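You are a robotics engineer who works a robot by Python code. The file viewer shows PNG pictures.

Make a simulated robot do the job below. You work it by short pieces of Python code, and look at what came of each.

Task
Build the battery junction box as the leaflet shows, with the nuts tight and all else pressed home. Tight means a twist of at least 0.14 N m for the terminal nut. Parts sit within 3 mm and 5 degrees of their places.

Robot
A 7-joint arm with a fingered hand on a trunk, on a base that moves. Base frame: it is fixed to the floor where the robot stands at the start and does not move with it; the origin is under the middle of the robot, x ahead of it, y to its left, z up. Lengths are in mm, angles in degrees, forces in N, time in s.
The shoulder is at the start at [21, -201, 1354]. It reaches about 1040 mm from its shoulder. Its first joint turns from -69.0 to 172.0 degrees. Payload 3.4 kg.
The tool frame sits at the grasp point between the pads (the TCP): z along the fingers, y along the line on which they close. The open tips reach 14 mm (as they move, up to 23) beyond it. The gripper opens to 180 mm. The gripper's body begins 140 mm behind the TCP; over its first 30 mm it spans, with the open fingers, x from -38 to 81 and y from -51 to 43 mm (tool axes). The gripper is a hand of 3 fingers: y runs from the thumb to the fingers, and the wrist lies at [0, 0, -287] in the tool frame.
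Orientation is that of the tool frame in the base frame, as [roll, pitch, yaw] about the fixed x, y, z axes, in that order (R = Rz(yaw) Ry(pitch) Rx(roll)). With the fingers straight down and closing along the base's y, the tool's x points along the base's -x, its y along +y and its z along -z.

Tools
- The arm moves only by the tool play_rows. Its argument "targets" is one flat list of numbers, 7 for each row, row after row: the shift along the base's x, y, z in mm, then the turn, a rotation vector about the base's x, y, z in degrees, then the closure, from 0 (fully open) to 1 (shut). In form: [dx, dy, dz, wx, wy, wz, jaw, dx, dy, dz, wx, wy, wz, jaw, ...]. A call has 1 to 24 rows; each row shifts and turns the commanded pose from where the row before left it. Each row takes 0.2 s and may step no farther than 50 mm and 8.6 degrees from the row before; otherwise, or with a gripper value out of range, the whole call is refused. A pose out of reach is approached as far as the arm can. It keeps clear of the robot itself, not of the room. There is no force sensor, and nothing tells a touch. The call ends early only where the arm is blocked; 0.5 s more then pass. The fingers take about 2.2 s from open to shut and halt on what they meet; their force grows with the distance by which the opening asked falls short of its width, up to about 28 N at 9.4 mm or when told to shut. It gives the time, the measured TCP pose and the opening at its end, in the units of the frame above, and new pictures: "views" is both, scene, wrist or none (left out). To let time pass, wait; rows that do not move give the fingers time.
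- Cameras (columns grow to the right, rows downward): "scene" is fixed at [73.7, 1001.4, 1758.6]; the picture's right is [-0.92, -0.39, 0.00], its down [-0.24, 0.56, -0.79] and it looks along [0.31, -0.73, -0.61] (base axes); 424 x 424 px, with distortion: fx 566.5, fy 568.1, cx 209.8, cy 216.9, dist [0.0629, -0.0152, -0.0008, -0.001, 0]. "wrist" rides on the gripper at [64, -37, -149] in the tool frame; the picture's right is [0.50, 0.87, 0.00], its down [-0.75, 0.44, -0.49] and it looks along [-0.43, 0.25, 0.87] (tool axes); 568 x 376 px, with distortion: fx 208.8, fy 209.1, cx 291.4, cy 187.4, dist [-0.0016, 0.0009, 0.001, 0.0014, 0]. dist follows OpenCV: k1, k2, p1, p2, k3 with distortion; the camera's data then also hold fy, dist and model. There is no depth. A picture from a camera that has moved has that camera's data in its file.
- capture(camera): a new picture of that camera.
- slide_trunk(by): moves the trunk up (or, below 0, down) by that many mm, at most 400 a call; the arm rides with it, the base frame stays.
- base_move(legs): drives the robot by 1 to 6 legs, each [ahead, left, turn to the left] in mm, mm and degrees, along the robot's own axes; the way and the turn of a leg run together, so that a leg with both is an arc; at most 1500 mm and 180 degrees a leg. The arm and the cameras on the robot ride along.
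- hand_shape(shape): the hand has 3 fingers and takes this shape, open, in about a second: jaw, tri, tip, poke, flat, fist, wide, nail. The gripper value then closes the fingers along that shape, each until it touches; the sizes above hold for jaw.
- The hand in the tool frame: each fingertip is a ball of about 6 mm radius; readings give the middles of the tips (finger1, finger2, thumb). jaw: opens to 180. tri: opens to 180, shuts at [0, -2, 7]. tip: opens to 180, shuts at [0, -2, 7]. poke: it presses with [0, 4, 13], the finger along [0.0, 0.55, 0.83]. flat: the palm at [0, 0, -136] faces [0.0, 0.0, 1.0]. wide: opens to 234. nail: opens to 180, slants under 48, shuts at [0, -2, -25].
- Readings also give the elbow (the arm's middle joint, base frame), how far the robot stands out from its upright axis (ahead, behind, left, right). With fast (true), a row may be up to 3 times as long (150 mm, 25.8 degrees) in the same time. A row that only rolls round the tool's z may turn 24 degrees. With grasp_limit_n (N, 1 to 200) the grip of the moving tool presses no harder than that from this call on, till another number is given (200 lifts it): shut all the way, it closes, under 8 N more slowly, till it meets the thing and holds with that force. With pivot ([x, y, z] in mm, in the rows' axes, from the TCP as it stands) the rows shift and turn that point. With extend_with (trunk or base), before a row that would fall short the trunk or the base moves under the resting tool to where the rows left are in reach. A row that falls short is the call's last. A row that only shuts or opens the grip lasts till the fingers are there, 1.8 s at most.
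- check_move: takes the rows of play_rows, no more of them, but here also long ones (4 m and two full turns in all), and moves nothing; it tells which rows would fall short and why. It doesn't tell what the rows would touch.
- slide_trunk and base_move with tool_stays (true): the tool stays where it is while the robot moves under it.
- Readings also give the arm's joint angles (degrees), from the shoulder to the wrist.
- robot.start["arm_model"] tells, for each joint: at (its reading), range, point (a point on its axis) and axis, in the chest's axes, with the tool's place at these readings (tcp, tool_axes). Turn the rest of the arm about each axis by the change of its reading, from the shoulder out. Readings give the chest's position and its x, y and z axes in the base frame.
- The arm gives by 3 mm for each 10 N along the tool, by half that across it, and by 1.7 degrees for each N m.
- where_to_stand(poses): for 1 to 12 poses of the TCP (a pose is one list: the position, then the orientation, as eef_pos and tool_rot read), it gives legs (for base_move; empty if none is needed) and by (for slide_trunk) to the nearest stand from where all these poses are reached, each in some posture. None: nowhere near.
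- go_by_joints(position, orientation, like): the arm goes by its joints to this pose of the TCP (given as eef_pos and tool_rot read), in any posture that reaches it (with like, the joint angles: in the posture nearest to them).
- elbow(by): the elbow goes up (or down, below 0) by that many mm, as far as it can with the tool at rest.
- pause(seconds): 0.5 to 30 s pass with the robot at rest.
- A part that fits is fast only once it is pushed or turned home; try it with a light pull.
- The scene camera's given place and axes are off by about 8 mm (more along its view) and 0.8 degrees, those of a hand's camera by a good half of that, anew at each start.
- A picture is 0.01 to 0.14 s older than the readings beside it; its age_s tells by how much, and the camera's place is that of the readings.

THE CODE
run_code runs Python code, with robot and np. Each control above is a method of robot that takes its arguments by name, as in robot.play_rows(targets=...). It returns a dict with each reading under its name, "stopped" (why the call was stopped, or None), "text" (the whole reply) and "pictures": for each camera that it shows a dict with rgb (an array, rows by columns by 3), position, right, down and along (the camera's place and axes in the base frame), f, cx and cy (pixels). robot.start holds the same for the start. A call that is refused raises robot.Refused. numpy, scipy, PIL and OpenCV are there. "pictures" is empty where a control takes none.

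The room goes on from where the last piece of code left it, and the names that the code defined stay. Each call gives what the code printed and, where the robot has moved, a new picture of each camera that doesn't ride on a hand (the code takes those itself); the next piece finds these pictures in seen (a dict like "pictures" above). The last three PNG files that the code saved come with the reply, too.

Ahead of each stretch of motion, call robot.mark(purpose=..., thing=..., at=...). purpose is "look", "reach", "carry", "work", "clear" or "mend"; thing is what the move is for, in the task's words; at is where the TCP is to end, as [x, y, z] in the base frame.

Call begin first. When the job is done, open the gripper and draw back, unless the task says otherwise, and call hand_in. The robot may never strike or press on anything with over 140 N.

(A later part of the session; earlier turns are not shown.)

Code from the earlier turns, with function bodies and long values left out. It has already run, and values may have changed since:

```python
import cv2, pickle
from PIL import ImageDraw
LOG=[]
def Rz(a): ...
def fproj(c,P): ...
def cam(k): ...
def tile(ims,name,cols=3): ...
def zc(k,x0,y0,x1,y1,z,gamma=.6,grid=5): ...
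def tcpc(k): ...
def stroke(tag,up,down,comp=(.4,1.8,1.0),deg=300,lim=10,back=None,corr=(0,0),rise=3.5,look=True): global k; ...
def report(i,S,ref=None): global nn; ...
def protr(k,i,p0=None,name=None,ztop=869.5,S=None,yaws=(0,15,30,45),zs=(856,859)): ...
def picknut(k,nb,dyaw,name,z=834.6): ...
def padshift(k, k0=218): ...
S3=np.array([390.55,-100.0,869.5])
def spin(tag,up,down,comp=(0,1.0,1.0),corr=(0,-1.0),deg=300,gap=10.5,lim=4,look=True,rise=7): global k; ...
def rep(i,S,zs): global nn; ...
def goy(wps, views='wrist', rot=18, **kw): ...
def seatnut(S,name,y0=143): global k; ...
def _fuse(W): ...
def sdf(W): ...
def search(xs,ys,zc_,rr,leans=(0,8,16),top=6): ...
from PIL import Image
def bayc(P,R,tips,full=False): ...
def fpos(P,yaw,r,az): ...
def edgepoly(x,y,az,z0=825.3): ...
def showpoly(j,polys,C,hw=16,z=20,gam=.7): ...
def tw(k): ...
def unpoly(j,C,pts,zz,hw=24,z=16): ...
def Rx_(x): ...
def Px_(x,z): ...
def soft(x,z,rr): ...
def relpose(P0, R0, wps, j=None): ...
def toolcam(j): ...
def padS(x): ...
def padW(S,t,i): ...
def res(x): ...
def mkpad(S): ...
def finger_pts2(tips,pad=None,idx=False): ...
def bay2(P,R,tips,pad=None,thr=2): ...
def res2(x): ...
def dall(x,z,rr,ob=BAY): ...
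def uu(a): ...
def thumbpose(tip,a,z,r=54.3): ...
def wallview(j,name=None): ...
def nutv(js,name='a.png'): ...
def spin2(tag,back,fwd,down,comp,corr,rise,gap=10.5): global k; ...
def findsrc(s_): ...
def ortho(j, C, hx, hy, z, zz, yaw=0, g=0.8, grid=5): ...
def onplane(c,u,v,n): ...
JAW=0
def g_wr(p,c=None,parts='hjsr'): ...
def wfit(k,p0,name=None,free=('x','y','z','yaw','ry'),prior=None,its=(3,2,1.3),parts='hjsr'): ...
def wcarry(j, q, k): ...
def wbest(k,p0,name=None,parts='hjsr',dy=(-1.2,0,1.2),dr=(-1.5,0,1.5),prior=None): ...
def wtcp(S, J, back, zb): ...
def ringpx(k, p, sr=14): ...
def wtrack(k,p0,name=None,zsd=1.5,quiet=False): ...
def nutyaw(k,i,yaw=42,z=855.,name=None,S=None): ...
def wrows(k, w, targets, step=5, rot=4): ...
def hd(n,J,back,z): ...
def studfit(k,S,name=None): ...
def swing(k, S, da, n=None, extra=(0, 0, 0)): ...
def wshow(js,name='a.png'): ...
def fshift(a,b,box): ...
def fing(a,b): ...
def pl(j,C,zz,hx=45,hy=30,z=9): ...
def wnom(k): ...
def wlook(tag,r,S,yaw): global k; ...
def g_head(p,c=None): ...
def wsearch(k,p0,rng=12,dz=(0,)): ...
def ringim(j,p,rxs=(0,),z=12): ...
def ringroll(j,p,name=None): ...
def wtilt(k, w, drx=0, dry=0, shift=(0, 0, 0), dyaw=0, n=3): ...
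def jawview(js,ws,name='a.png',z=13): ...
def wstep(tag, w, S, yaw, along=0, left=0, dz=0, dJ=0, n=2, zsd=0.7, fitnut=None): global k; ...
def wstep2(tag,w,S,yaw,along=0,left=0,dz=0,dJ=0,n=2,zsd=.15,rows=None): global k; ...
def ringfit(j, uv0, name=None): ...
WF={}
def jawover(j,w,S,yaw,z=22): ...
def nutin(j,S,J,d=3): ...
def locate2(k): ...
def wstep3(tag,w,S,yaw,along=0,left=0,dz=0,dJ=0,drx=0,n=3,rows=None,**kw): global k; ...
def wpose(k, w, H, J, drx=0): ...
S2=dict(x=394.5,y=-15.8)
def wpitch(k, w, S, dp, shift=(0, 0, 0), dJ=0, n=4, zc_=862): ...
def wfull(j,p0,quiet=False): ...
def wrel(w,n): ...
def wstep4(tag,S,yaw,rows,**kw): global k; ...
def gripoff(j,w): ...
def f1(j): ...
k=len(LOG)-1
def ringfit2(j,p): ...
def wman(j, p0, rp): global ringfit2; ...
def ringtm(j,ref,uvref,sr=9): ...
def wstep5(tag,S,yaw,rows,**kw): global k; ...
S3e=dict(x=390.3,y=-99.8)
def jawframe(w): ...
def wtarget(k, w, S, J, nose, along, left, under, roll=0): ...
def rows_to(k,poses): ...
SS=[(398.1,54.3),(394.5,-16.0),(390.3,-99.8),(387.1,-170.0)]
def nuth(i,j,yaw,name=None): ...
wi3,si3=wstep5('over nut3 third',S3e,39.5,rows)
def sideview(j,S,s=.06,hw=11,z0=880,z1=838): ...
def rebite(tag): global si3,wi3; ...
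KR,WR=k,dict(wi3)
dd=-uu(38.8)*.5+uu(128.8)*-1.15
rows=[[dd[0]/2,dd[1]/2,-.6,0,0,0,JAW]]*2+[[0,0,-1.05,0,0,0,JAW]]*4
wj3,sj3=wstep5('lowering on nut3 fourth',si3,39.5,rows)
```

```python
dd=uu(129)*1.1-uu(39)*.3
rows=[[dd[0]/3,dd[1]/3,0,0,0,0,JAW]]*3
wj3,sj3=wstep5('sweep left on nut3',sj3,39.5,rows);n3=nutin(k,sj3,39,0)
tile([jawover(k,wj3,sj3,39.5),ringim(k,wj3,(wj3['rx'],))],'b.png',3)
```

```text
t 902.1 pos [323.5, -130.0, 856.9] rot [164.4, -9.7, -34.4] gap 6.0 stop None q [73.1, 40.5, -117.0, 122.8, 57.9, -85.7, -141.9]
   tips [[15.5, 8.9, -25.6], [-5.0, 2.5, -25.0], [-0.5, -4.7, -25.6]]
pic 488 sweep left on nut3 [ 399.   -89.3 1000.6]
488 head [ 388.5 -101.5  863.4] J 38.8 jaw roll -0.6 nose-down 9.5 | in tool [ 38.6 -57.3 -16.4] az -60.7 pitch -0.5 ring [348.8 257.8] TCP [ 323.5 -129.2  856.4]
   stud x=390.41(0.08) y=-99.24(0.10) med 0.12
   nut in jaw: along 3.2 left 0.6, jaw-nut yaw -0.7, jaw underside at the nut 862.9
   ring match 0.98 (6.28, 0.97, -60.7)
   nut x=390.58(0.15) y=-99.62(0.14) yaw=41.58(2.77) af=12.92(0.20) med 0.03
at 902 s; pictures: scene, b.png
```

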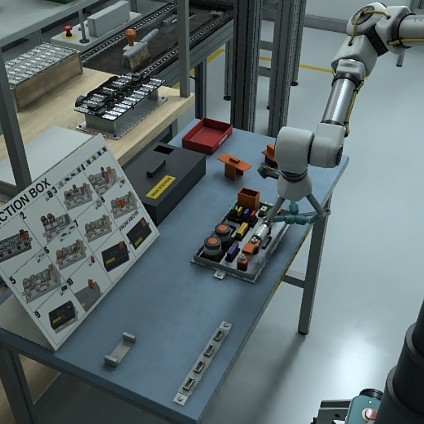

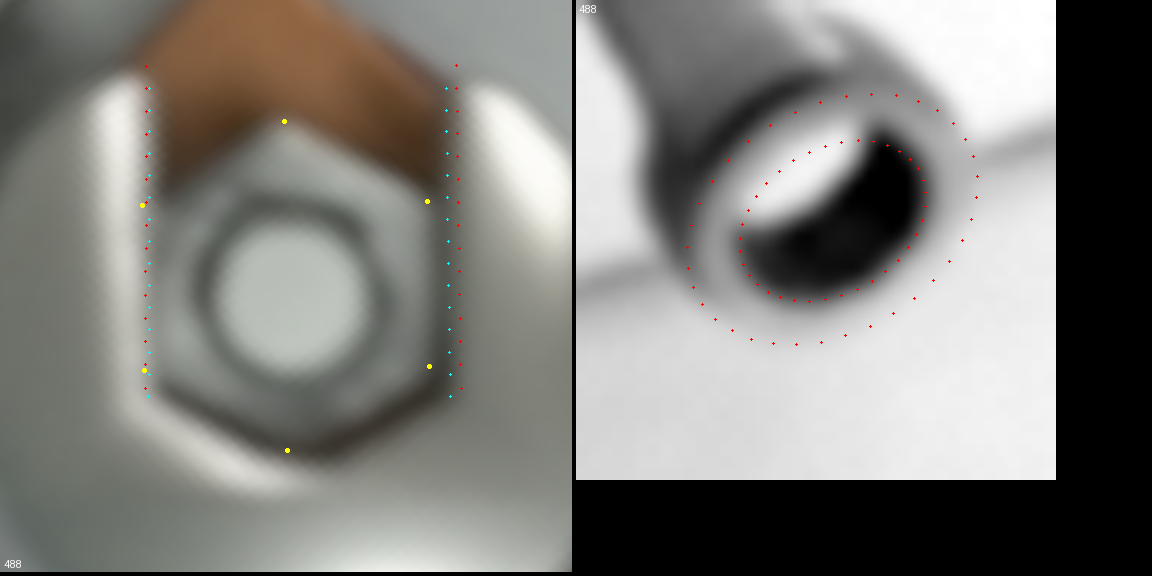

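```python
dd=uu(129)*1.5
rows=[[dd[0]/3,dd[1]/3,0,0,0,.2,JAW]]*3
wj3,sj3=wstep5('sweep left on nut3 b',sj3,39.5,rows);n3=nutin(k,sj3,39,0)
tile([jawover(k,wj3,sj3,39.5),ringim(k,wj3,(wj3['rx'],))],'b.png',3)
```

```text
t 903.0 pos [322.6, -128.4, 858.1] rot [164.4, -9.6, -33.8] gap 6.0 stop None q [73.1, 40.5, -117.1, 123.0, 57.8, -85.7, -142.1]
   tips [[15.5, 8.9, -25.6], [-5.0, 2.5, -25.0], [-0.5, -4.7, -25.6]]
pic 489 sweep left on nut3 b [ 397.3  -88.  1000.4]
489 head [ 387.8 -101.6  862.6] J 38.1 jaw roll -0.3 nose-down 10.1 | in tool [ 39.6 -56.5 -15.3] az -59.6 pitch -1.5 ring [347.6 259.5] TCP [ 322.8 -128.4  856.5]
   stud x=390.37(0.08) y=-99.21(0.08) med 0.12
   nut in jaw: along 3.7 left 0.3, jaw-nut yaw -1.4, jaw underside at the nut 862.0
   ring match 0.98 (6.24, 0.83, -59.6)
   nut x=390.65(0.07) y=-99.69(0.12) yaw=40.75(1.97) af=12.84(0.11) med 0.08
at 903 s; pictures: scene, b.png
```

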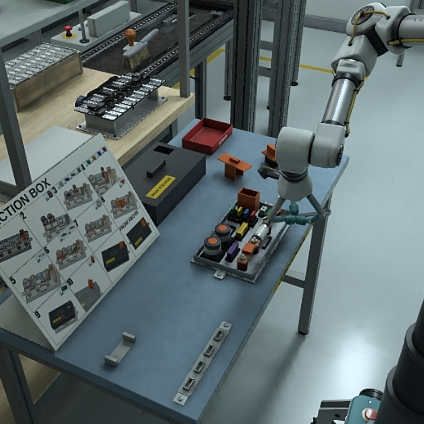

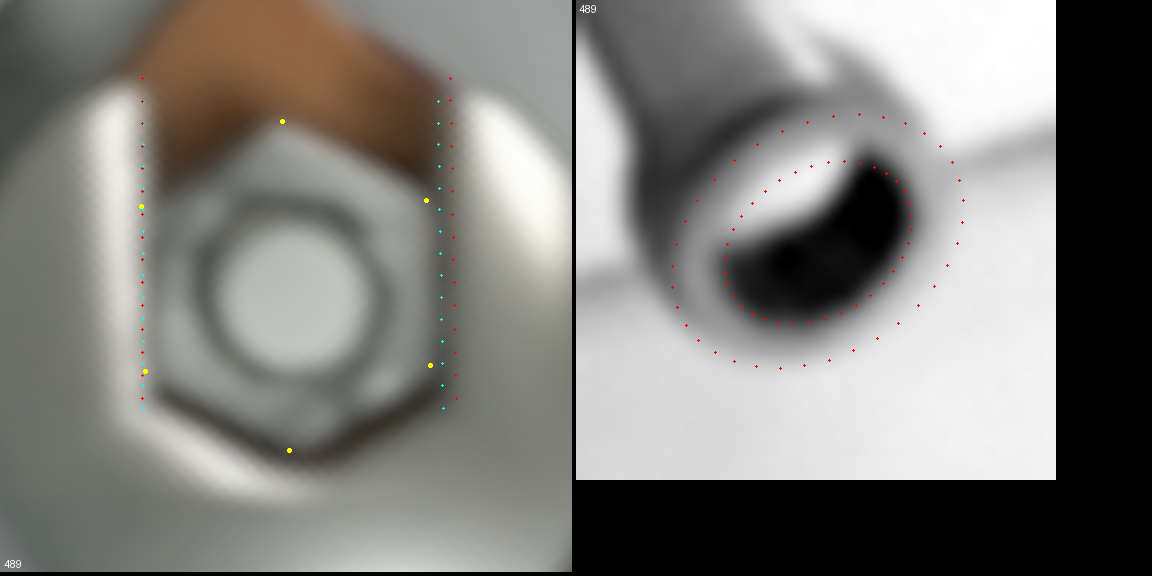

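```python
off=tcpc(k)[0]-np.r_[sj3['x'],sj3['y'],0];rows=[]
for i,(da,dz) in enumerate([(-2.2,-.15)]*6+[(1.6,-.5),(1.6,-.5)]):
    o2=Rz(da)@off;rows.append([*(o2-off+[0,0,dz]+np.r_[uu(124)*(-.3 if 1<=i<=6 else 0),0]),0,0,da,JAW]);off=o2
wk3,sk3=wstep5('nut3 fourth bite',sj3,29,rows);n3=nutin(k,sk3,wk3['yaw']+15,1)
tile([jawover(k,wk3,sk3,wk3['yaw']+15),ringim(k,wk3,(wk3['rx'],))],'b.png',3);tile([zc(j,185,35,285,135,7,.7,0) for j in (483,k)],'a.png',2)
```

```text
t 905.1 pos [319.1, -117.1, 853.9] rot [164.8, -9.9, -44.0] gap 6.0 stop None q [71.6, 39.1, -114.3, 121.0, 61.1, -86.5, -133.8]
   tips [[15.5, 8.9, -25.6], [-5.0, 2.5, -25.0], [-0.5, -4.7, -25.6]]
pic 490 nut3 fourth bite [400.4 -91.4 998.6]
   (locate dropped)
490 head [ 387.9 -101.8  864.4] J 28.7 jaw roll -1.1 nose-down 7.5 | in tool [ 39.1 -55.8 -18. ] az -59.7 pitch 0.9 ring [346.8 257.1] TCP [ 319.9 -117.6  855. ]
   stud x=390.91(0.08) y=-100.27(0.10) med 0.11
   nut in jaw: along 3.8 left -0.0, jaw-nut yaw -0.4, jaw underside at the nut 863.9
   ring match 0.97 (6.26, -0.18, -59.7)
   nut x=391.07(0.11) y=-100.62(0.11) yaw=30.73(2.23) af=12.93(0.17) med 0.04
at 905 s; pictures: scene, b.png, a.png
```

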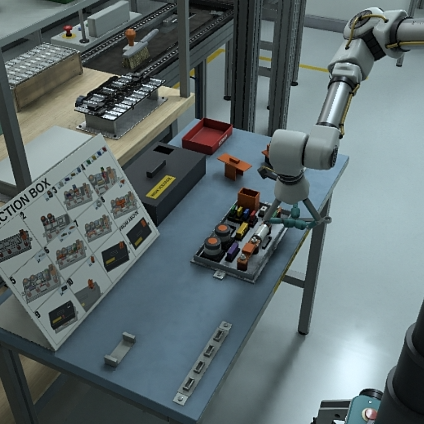

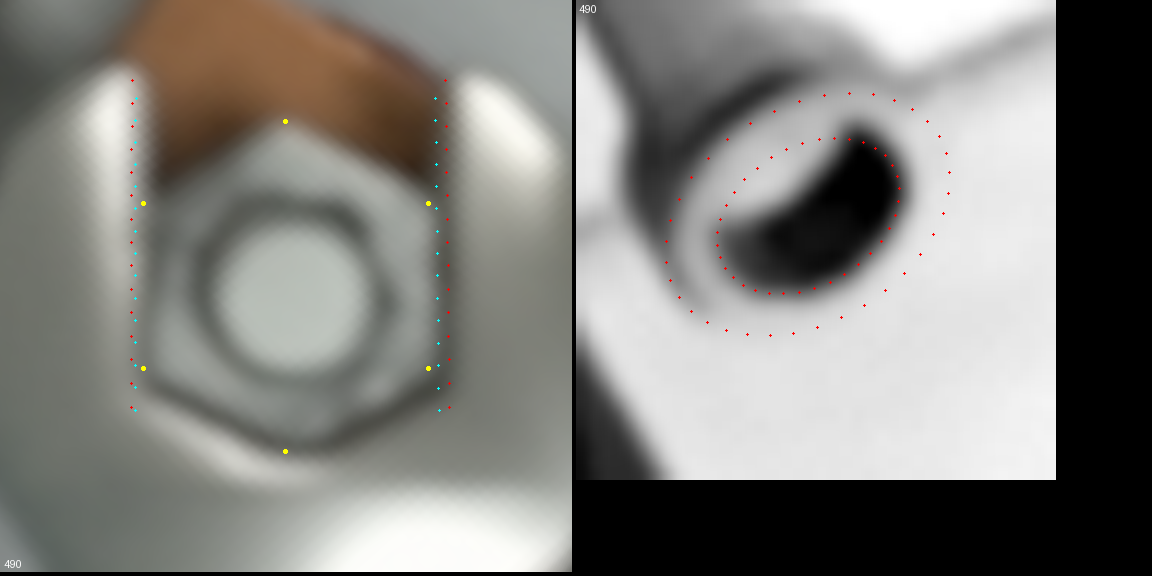

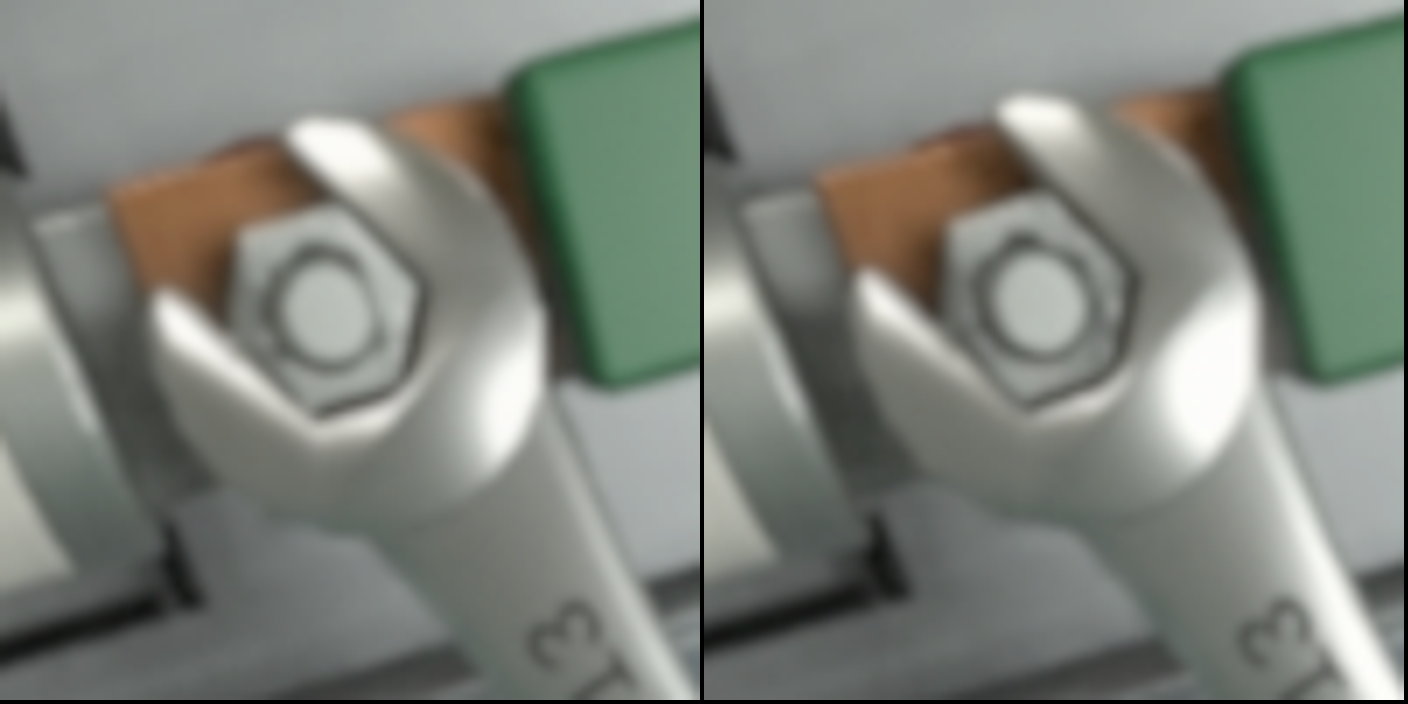

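```python
rows=swing(k,sk3,2.0,4,np.r_[uu(119)*-1.7,-.4])
wk3,sk3=wstep5('nut3 sink 4',sk3,30,rows);n3=nutin(k,sk3,wk3['yaw']+15,1)
tile([jawover(k,wk3,sk3,wk3['yaw']+15),ringim(k,wk3,(wk3['rx'],))],'b.png',3);tile([zc(j,185,35,285,135,7,.7,0) for j in (483,k)],'a.png',2)
```

```text
t 906.5 pos [321.6, -120.7, 855.6] rot [164.6, -10.1, -41.7] gap 5.9 stop None q [71.9, 39.4, -114.9, 121.3, 60.3, -86.5, -135.7]
   tips [[15.5, 8.9, -25.6], [-5.0, 2.5, -25.0], [-0.5, -4.7, -25.6]]
pic 491 nut3 sink 4 [399.1 -92.1 999. ]
491 head [ 388.5 -101.1  859.3] J 32.1 jaw roll -0.8 nose-down 9.7 | in tool [ 37.7 -57.7 -16. ] az -61.4 pitch -0.8 ring [349.8 257.6] TCP [ 321.  -121.   852.5]
   stud x=390.47(0.12) y=-99.33(0.08) med 0.12
   nut in jaw: along 2.3 left 0.4, jaw-nut yaw 2.0, jaw underside at the nut 858.9
   ring match 0.97 (6.13, 0.9, -61.4)
   nut x=390.15(0.06) y=-98.85(0.17) yaw=30.04(1.93) af=13.56(0.12) med 0.02
at 907 s; pictures: scene, b.png, a.png
```

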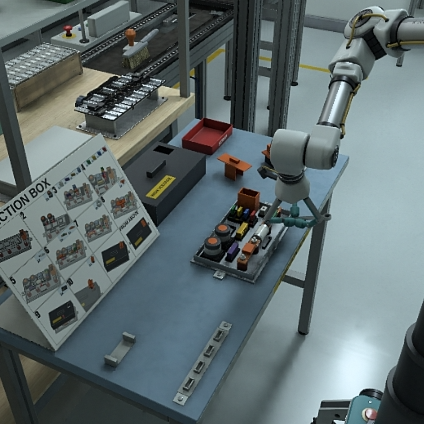

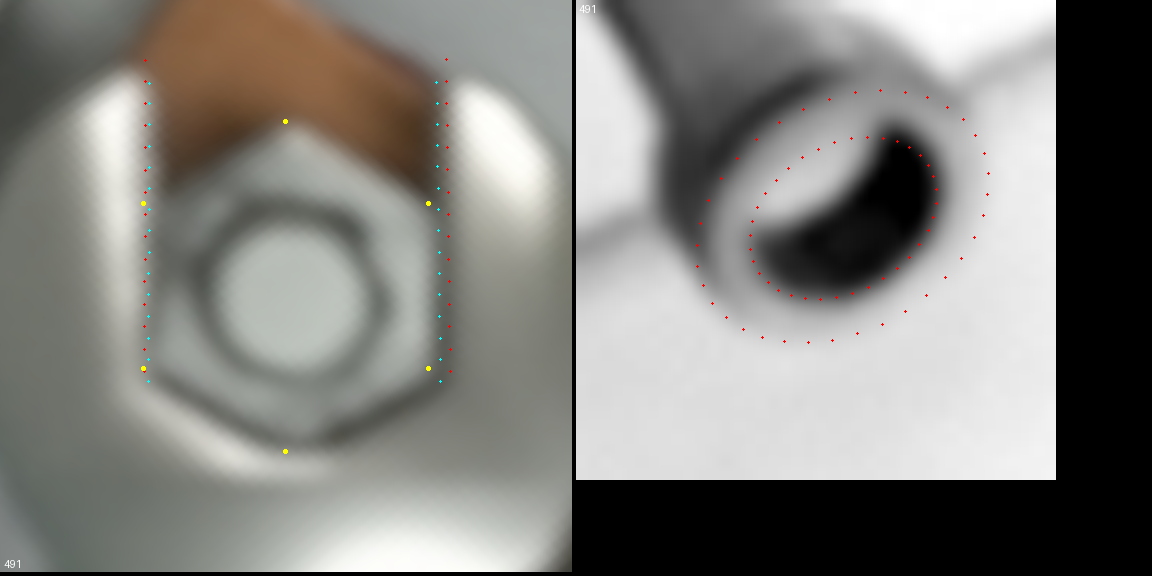

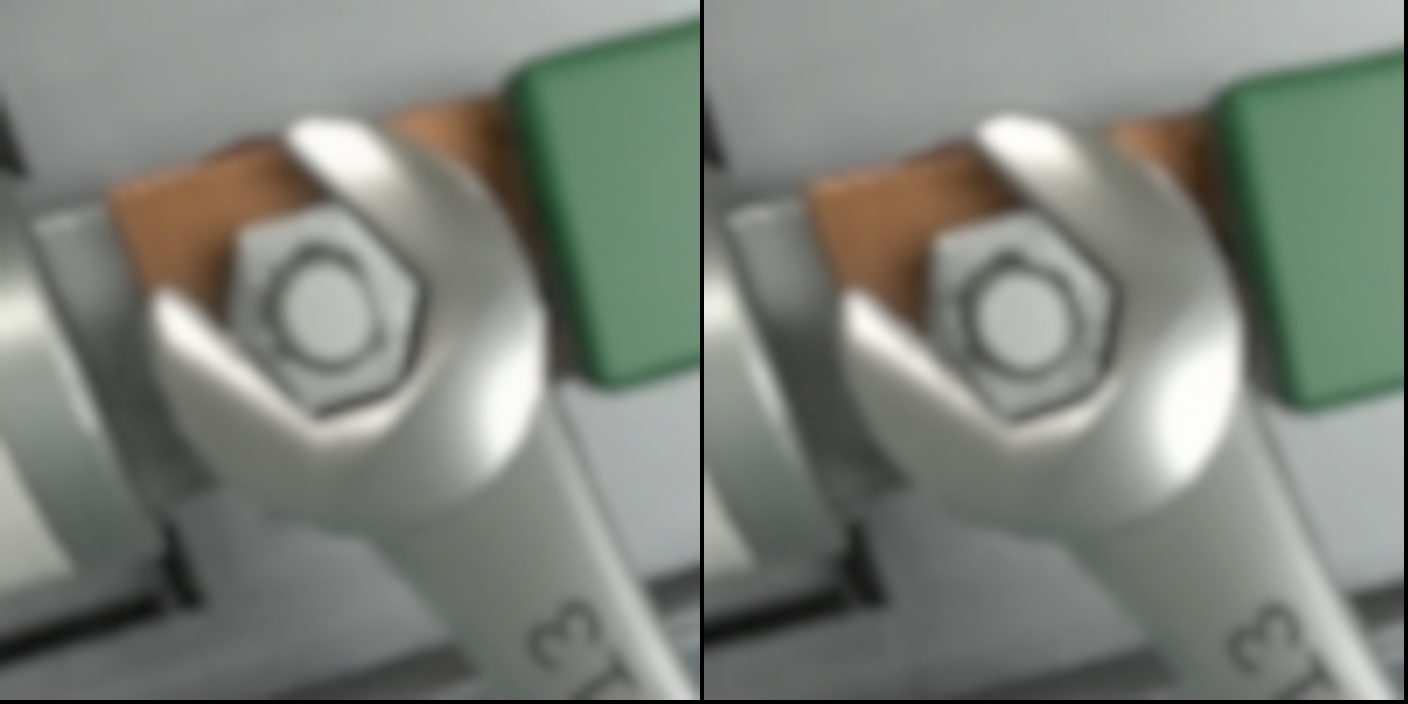

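```python
K3=k;Sx=dict(x=390.4,y=-99.5)
wl3,sl3=wstep5('nut3 swing h',sk3,3,swing(k,Sx,-29,11,(-.6,-.2,-.5)));n3=nutin(k,sl3,wl3['yaw']+15,3);fing(K3,k)
wshow((K3,484,k));tile([f1(j) for j in (K3,k,459,446)],'b.png',4)
```

```text
t 909.1 pos [317.3, -86.6, 853.9] rot [164.3, -9.5, -70.4] gap 5.9 stop None q [69.1, 36.2, -107.5, 114.6, 71.3, -86.8, -113.9]
   tips [[17.0, 7.6, -23.9], [-5.1, 3.5, -25.2], [-0.5, -4.7, -25.6]]
pic 492 nut3 swing h [ 402.2 -101.2  996.5]
492 head [ 387.6 -100.1  861.1] J 6.1 jaw roll -0.7 nose-down 8.6 | in tool [ 36.4 -58.5 -18.4] az -63.4 pitch 1.3 ring [352.4 252.8] TCP [318.  -87.3 853. ]
   stud x=390.54(0.11) y=-99.63(0.09) med 0.18
   nut in jaw: along 2.9 left 0.1, jaw-nut yaw 3.1, jaw underside at the nut 860.7
   ring match 0.90 (6.99, 0.94, -63.4)
   nut x=389.99(0.06) y=-99.86(0.11) yaw=8.60(1.96) af=13.89(0.12) med 0.08
   finger1 [-0.3 -0.9] thumb [-0.3 -0.8] finger2 [0.  0.5]
at 909 s; pictures: scene, a.png, b.png
```

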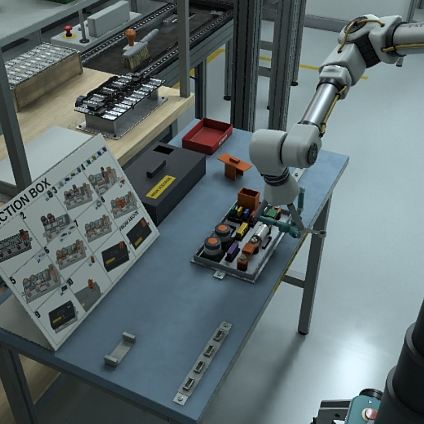

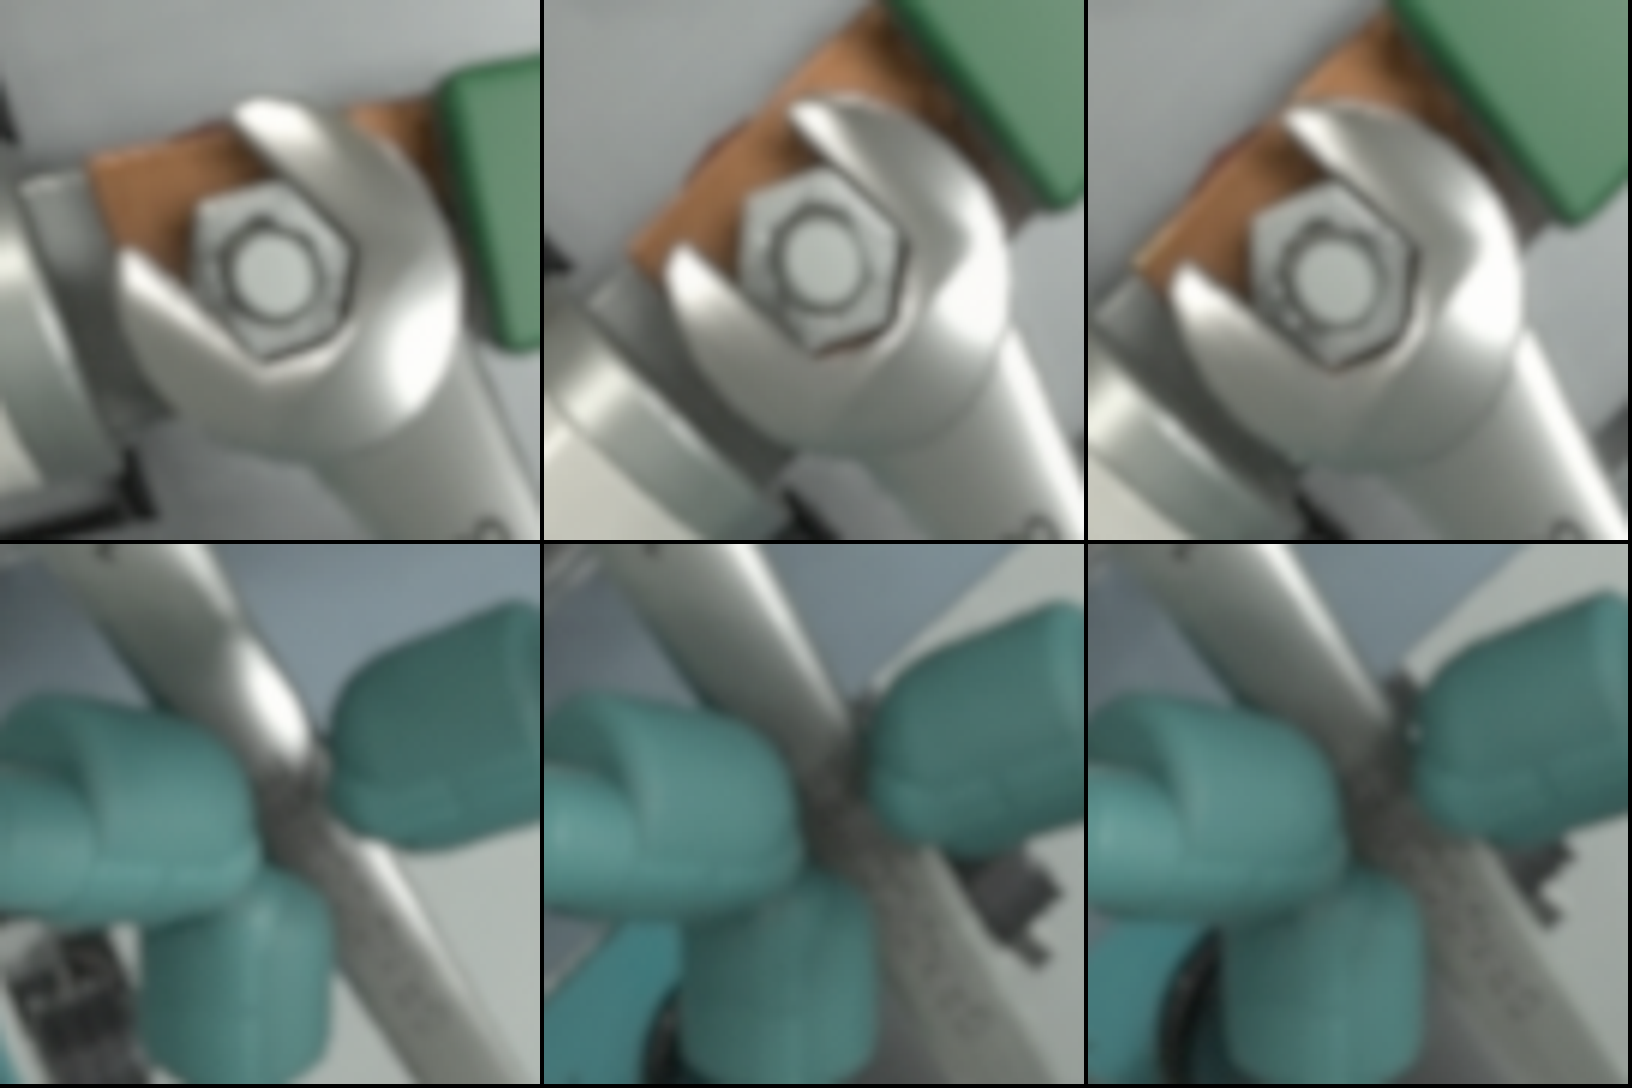

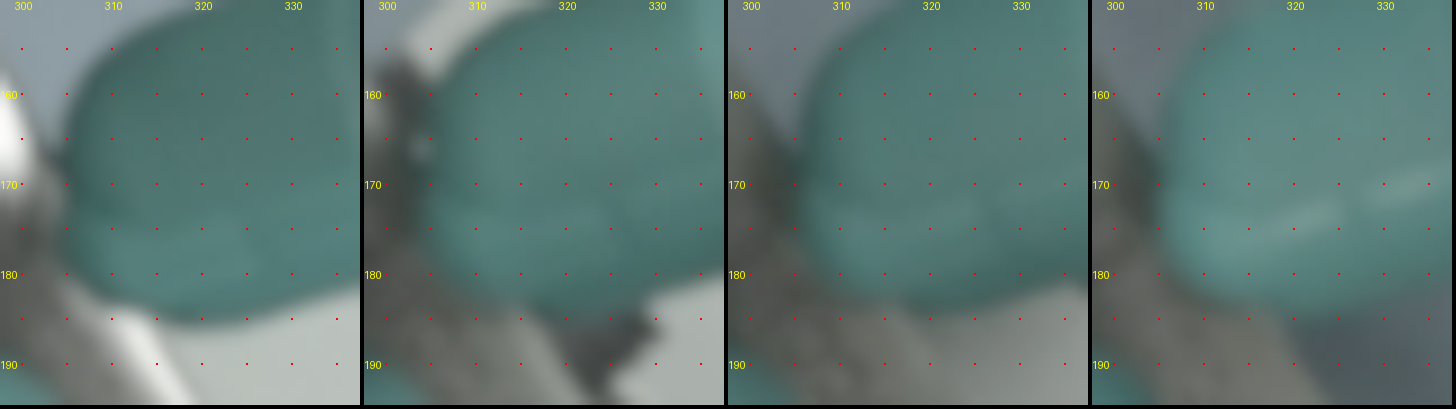

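```python
wm3,sm3=wstep5('nut3 swing i',sl3,0,swing(k,dict(x=390.4,y=-99.7),-8,4,np.r_[uu(95)*.5,0]));n3=nutin(k,sm3,wm3['yaw']+15,3);fing(K3,k)
wshow((K3,k-1,k));tile([f1(j) for j in (K3,k,459,446)],'b.png',4)
```

```text
t 910.3 pos [320.3, -76.7, 854.5] rot [164.3, -10.1, -78.9] gap 5.8 stop None q [68.3, 35.3, -105.4, 112.5, 73.7, -86.7, -107.4]
   tips [[17.3, 8.8, -23.9], [-5.1, 3.5, -25.2], [-0.5, -4.7, -25.6]]
pic 493 nut3 swing i [ 401.8 -102.1  996.6]
493 head [387.1 -99.8 865.3] J -2.0 jaw roll -1.9 nose-down 6.0 | in tool [ 36.5 -57.3 -21.7] az -63.3 pitch 4.0 ring [352.3 249.6] TCP [320.5 -77.3 853.6]
   stud x=390.38(0.09) y=-99.71(0.10) med 0.12
   nut in jaw: along 3.7 left 0.4, jaw-nut yaw -2.1, jaw underside at the nut 865.0
   ring match 0.79 (7.52, -0.03, -63.3)
   nut x=389.86(0.09) y=-99.82(0.13) yaw=1.35(2.01) af=13.95(0.15) med 0.11
   finger1 [ 0.4 -1.4] thumb [-0.2 -0.6] finger2 [0.9 0.6]
at 910 s; pictures: scene, a.png, b.png
```

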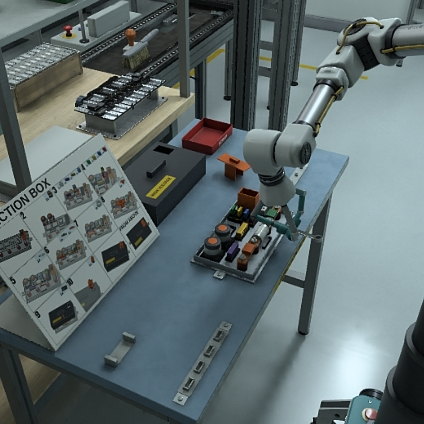

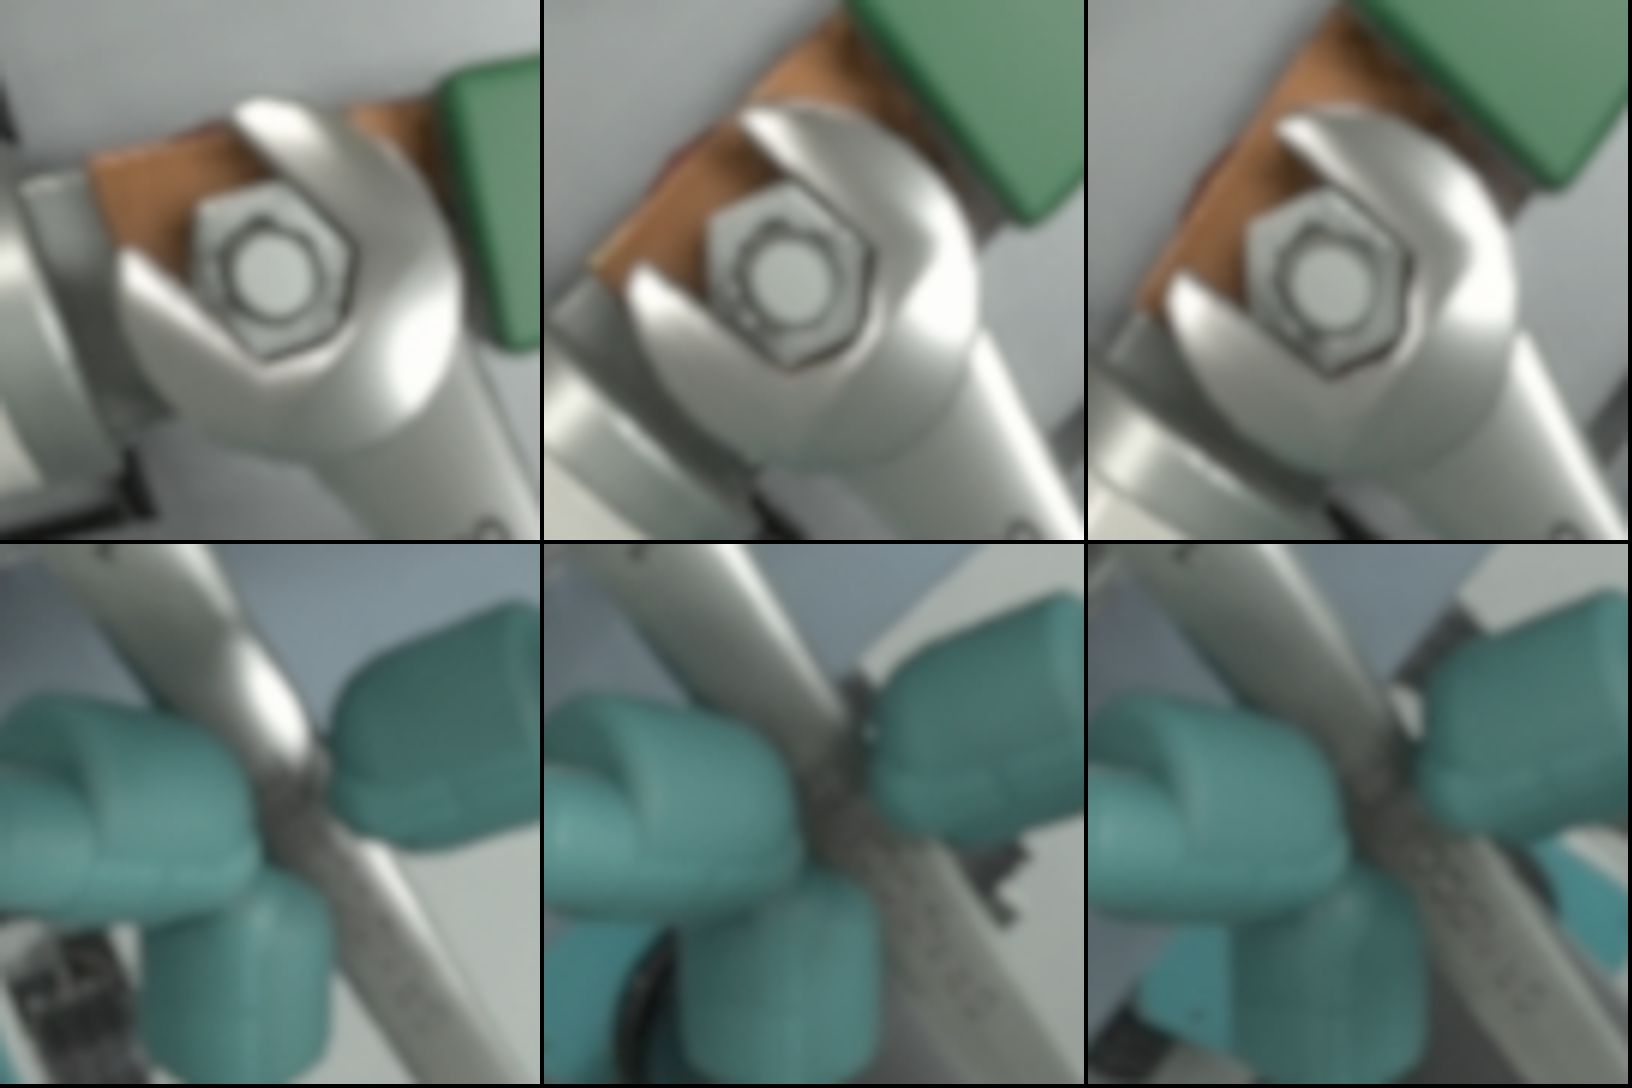

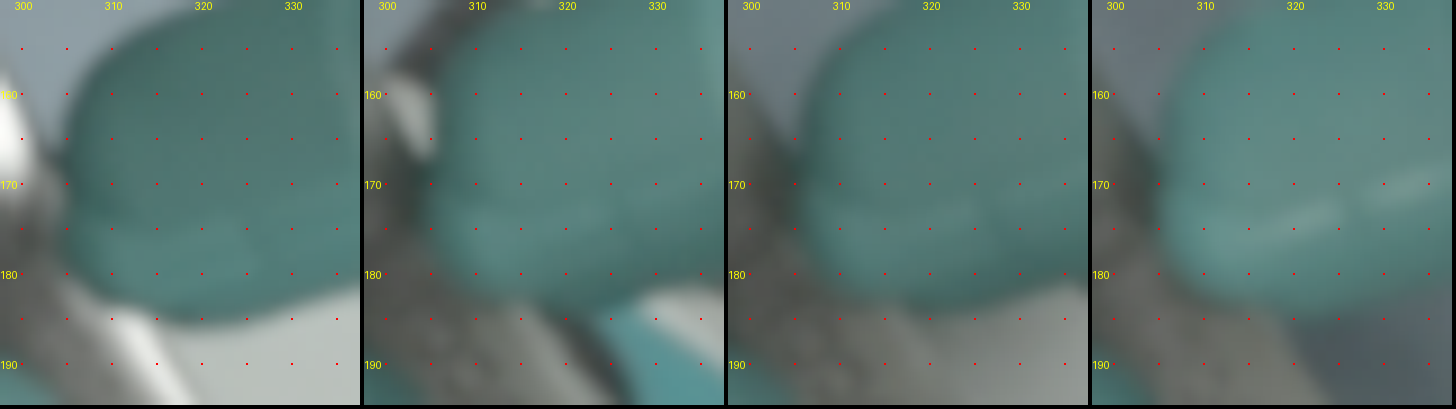

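```python
tile([zc(j,175,20,385,290,3.3,.7,0) for j in (484,492,493)],'a.png',3)
tile([ringim(j,WF[j],(WF[j]['rx'],)) for j in (484,492,493,459)],'b.png',4)
```

```text
Traceback (most recent call last):
  File "code596", line 1, in <module>
    tile([zc(j,175,20,385,290,3.3,.7,0) for j in (484,492,493)],'a.png',3)
          ~~^^^^^^^^^^^^^^^^^^^^^^^^^^^
  File "code47", line 4, in zc
    I=Image.fromarray((255*(a/255.)**gamma).astype('u1')).resize(((x1-x0)*z,(y1-y0)*z),Image.BICUBIC);d=ImageDraw.Draw(I)
TypeError: 'float' object cannot be interpreted as an integer
at 910 s; pictures: none, as the robot has not moved
```

```python
tile([zc(j,175,20,385,290,3,.7,0) for j in (484,492,493)],'a.png',3)
tile([ringim(j,WF[j],(WF[j]['rx'],)) for j in (484,492,493,459)],'b.png',4)
```

```text
at 910 s; pictures: a.png, b.png
```

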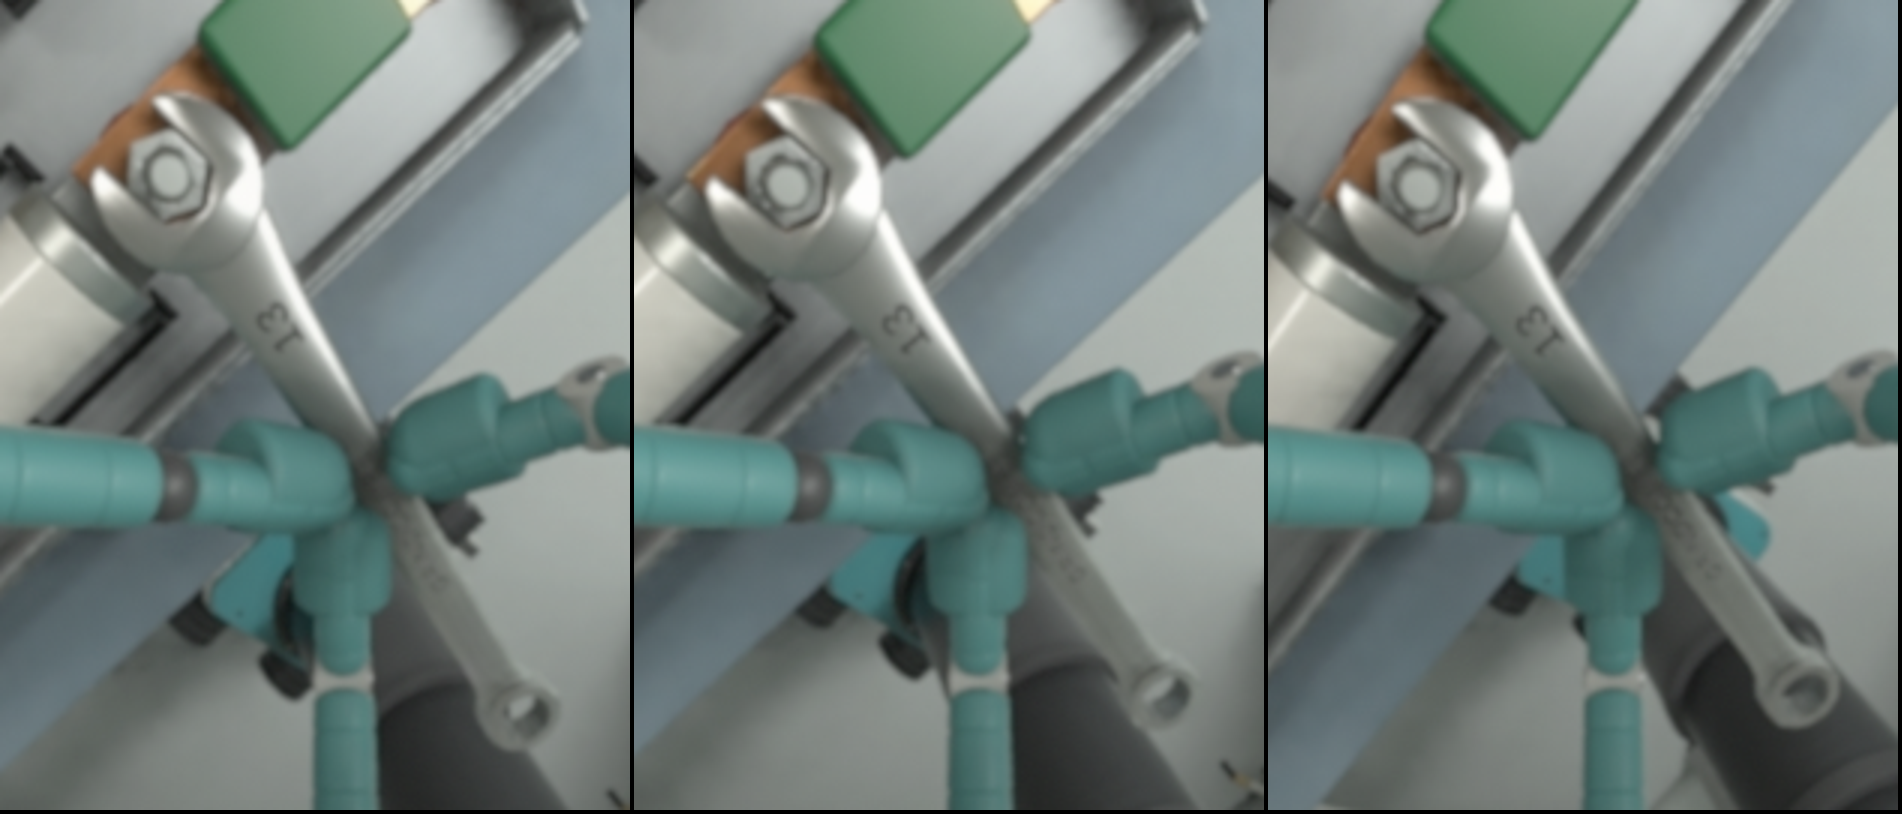

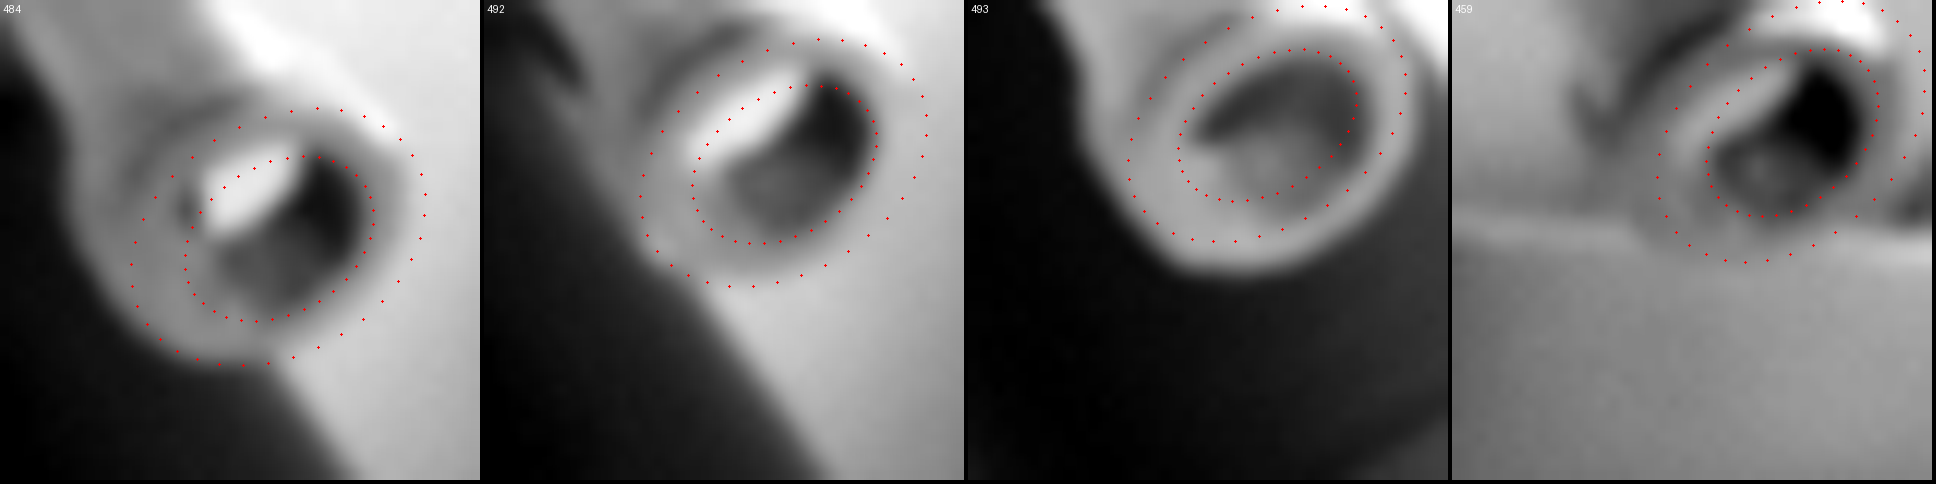

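```python
wn3,sn3=wstep5('nut3 swing j',sm3,-3,swing(k,dict(x=390.4,y=-99.7),-6,3,np.r_[uu(88)*.5+uu(-4)*.5,-.2]));n3=nutin(k,sn3,wn3['yaw']+15,3);fing(K3,k)
wshow((K3,k-1,k));tile([f1(j) for j in (K3,k,459,446)],'b.png',4);tile([ringim(j,WF[j],(WF[j]['rx'],)) for j in (493,k,459)],'c.png',4)
```

```text
t 911.2 pos [321.9, -69.3, 853.7] rot [164.4, -9.8, -84.7] gap 5.8 stop None q [67.8, 35.1, -103.9, 111.2, 75.3, -86.3, -103.4]
   tips [[17.2, 8.1, -24.6], [-5.1, 3.5, -25.2], [-0.5, -4.7, -25.6]]
pic 494 nut3 swing j [ 400.9 -102.8  996.3]
494 head [387.4 -99.2 867. ] J -7.9 jaw roll -1.9 nose-down 4.5 | in tool [ 36.7 -57.4 -23.4] az -62.8 pitch 5.4 ring [350.3 248.3] TCP [322.9 -70.1 853.6]
   stud x=390.23(0.09) y=-99.84(0.09) med 0.12
   nut in jaw: along 3.4 left -0.1, jaw-nut yaw -5.0, jaw underside at the nut 866.7
   ring match 0.76 (7.04, 0.15, -62.8)
   nut x=389.77(0.07) y=-99.85(0.11) yaw=-4.91(1.86) af=13.91(0.12) med 0.11
   finger1 [ 0.2 -1.6] thumb [-0.  -0.5] finger2 [0.5 0.2]
at 911 s; pictures: scene, a.png, b.png, c.png
```

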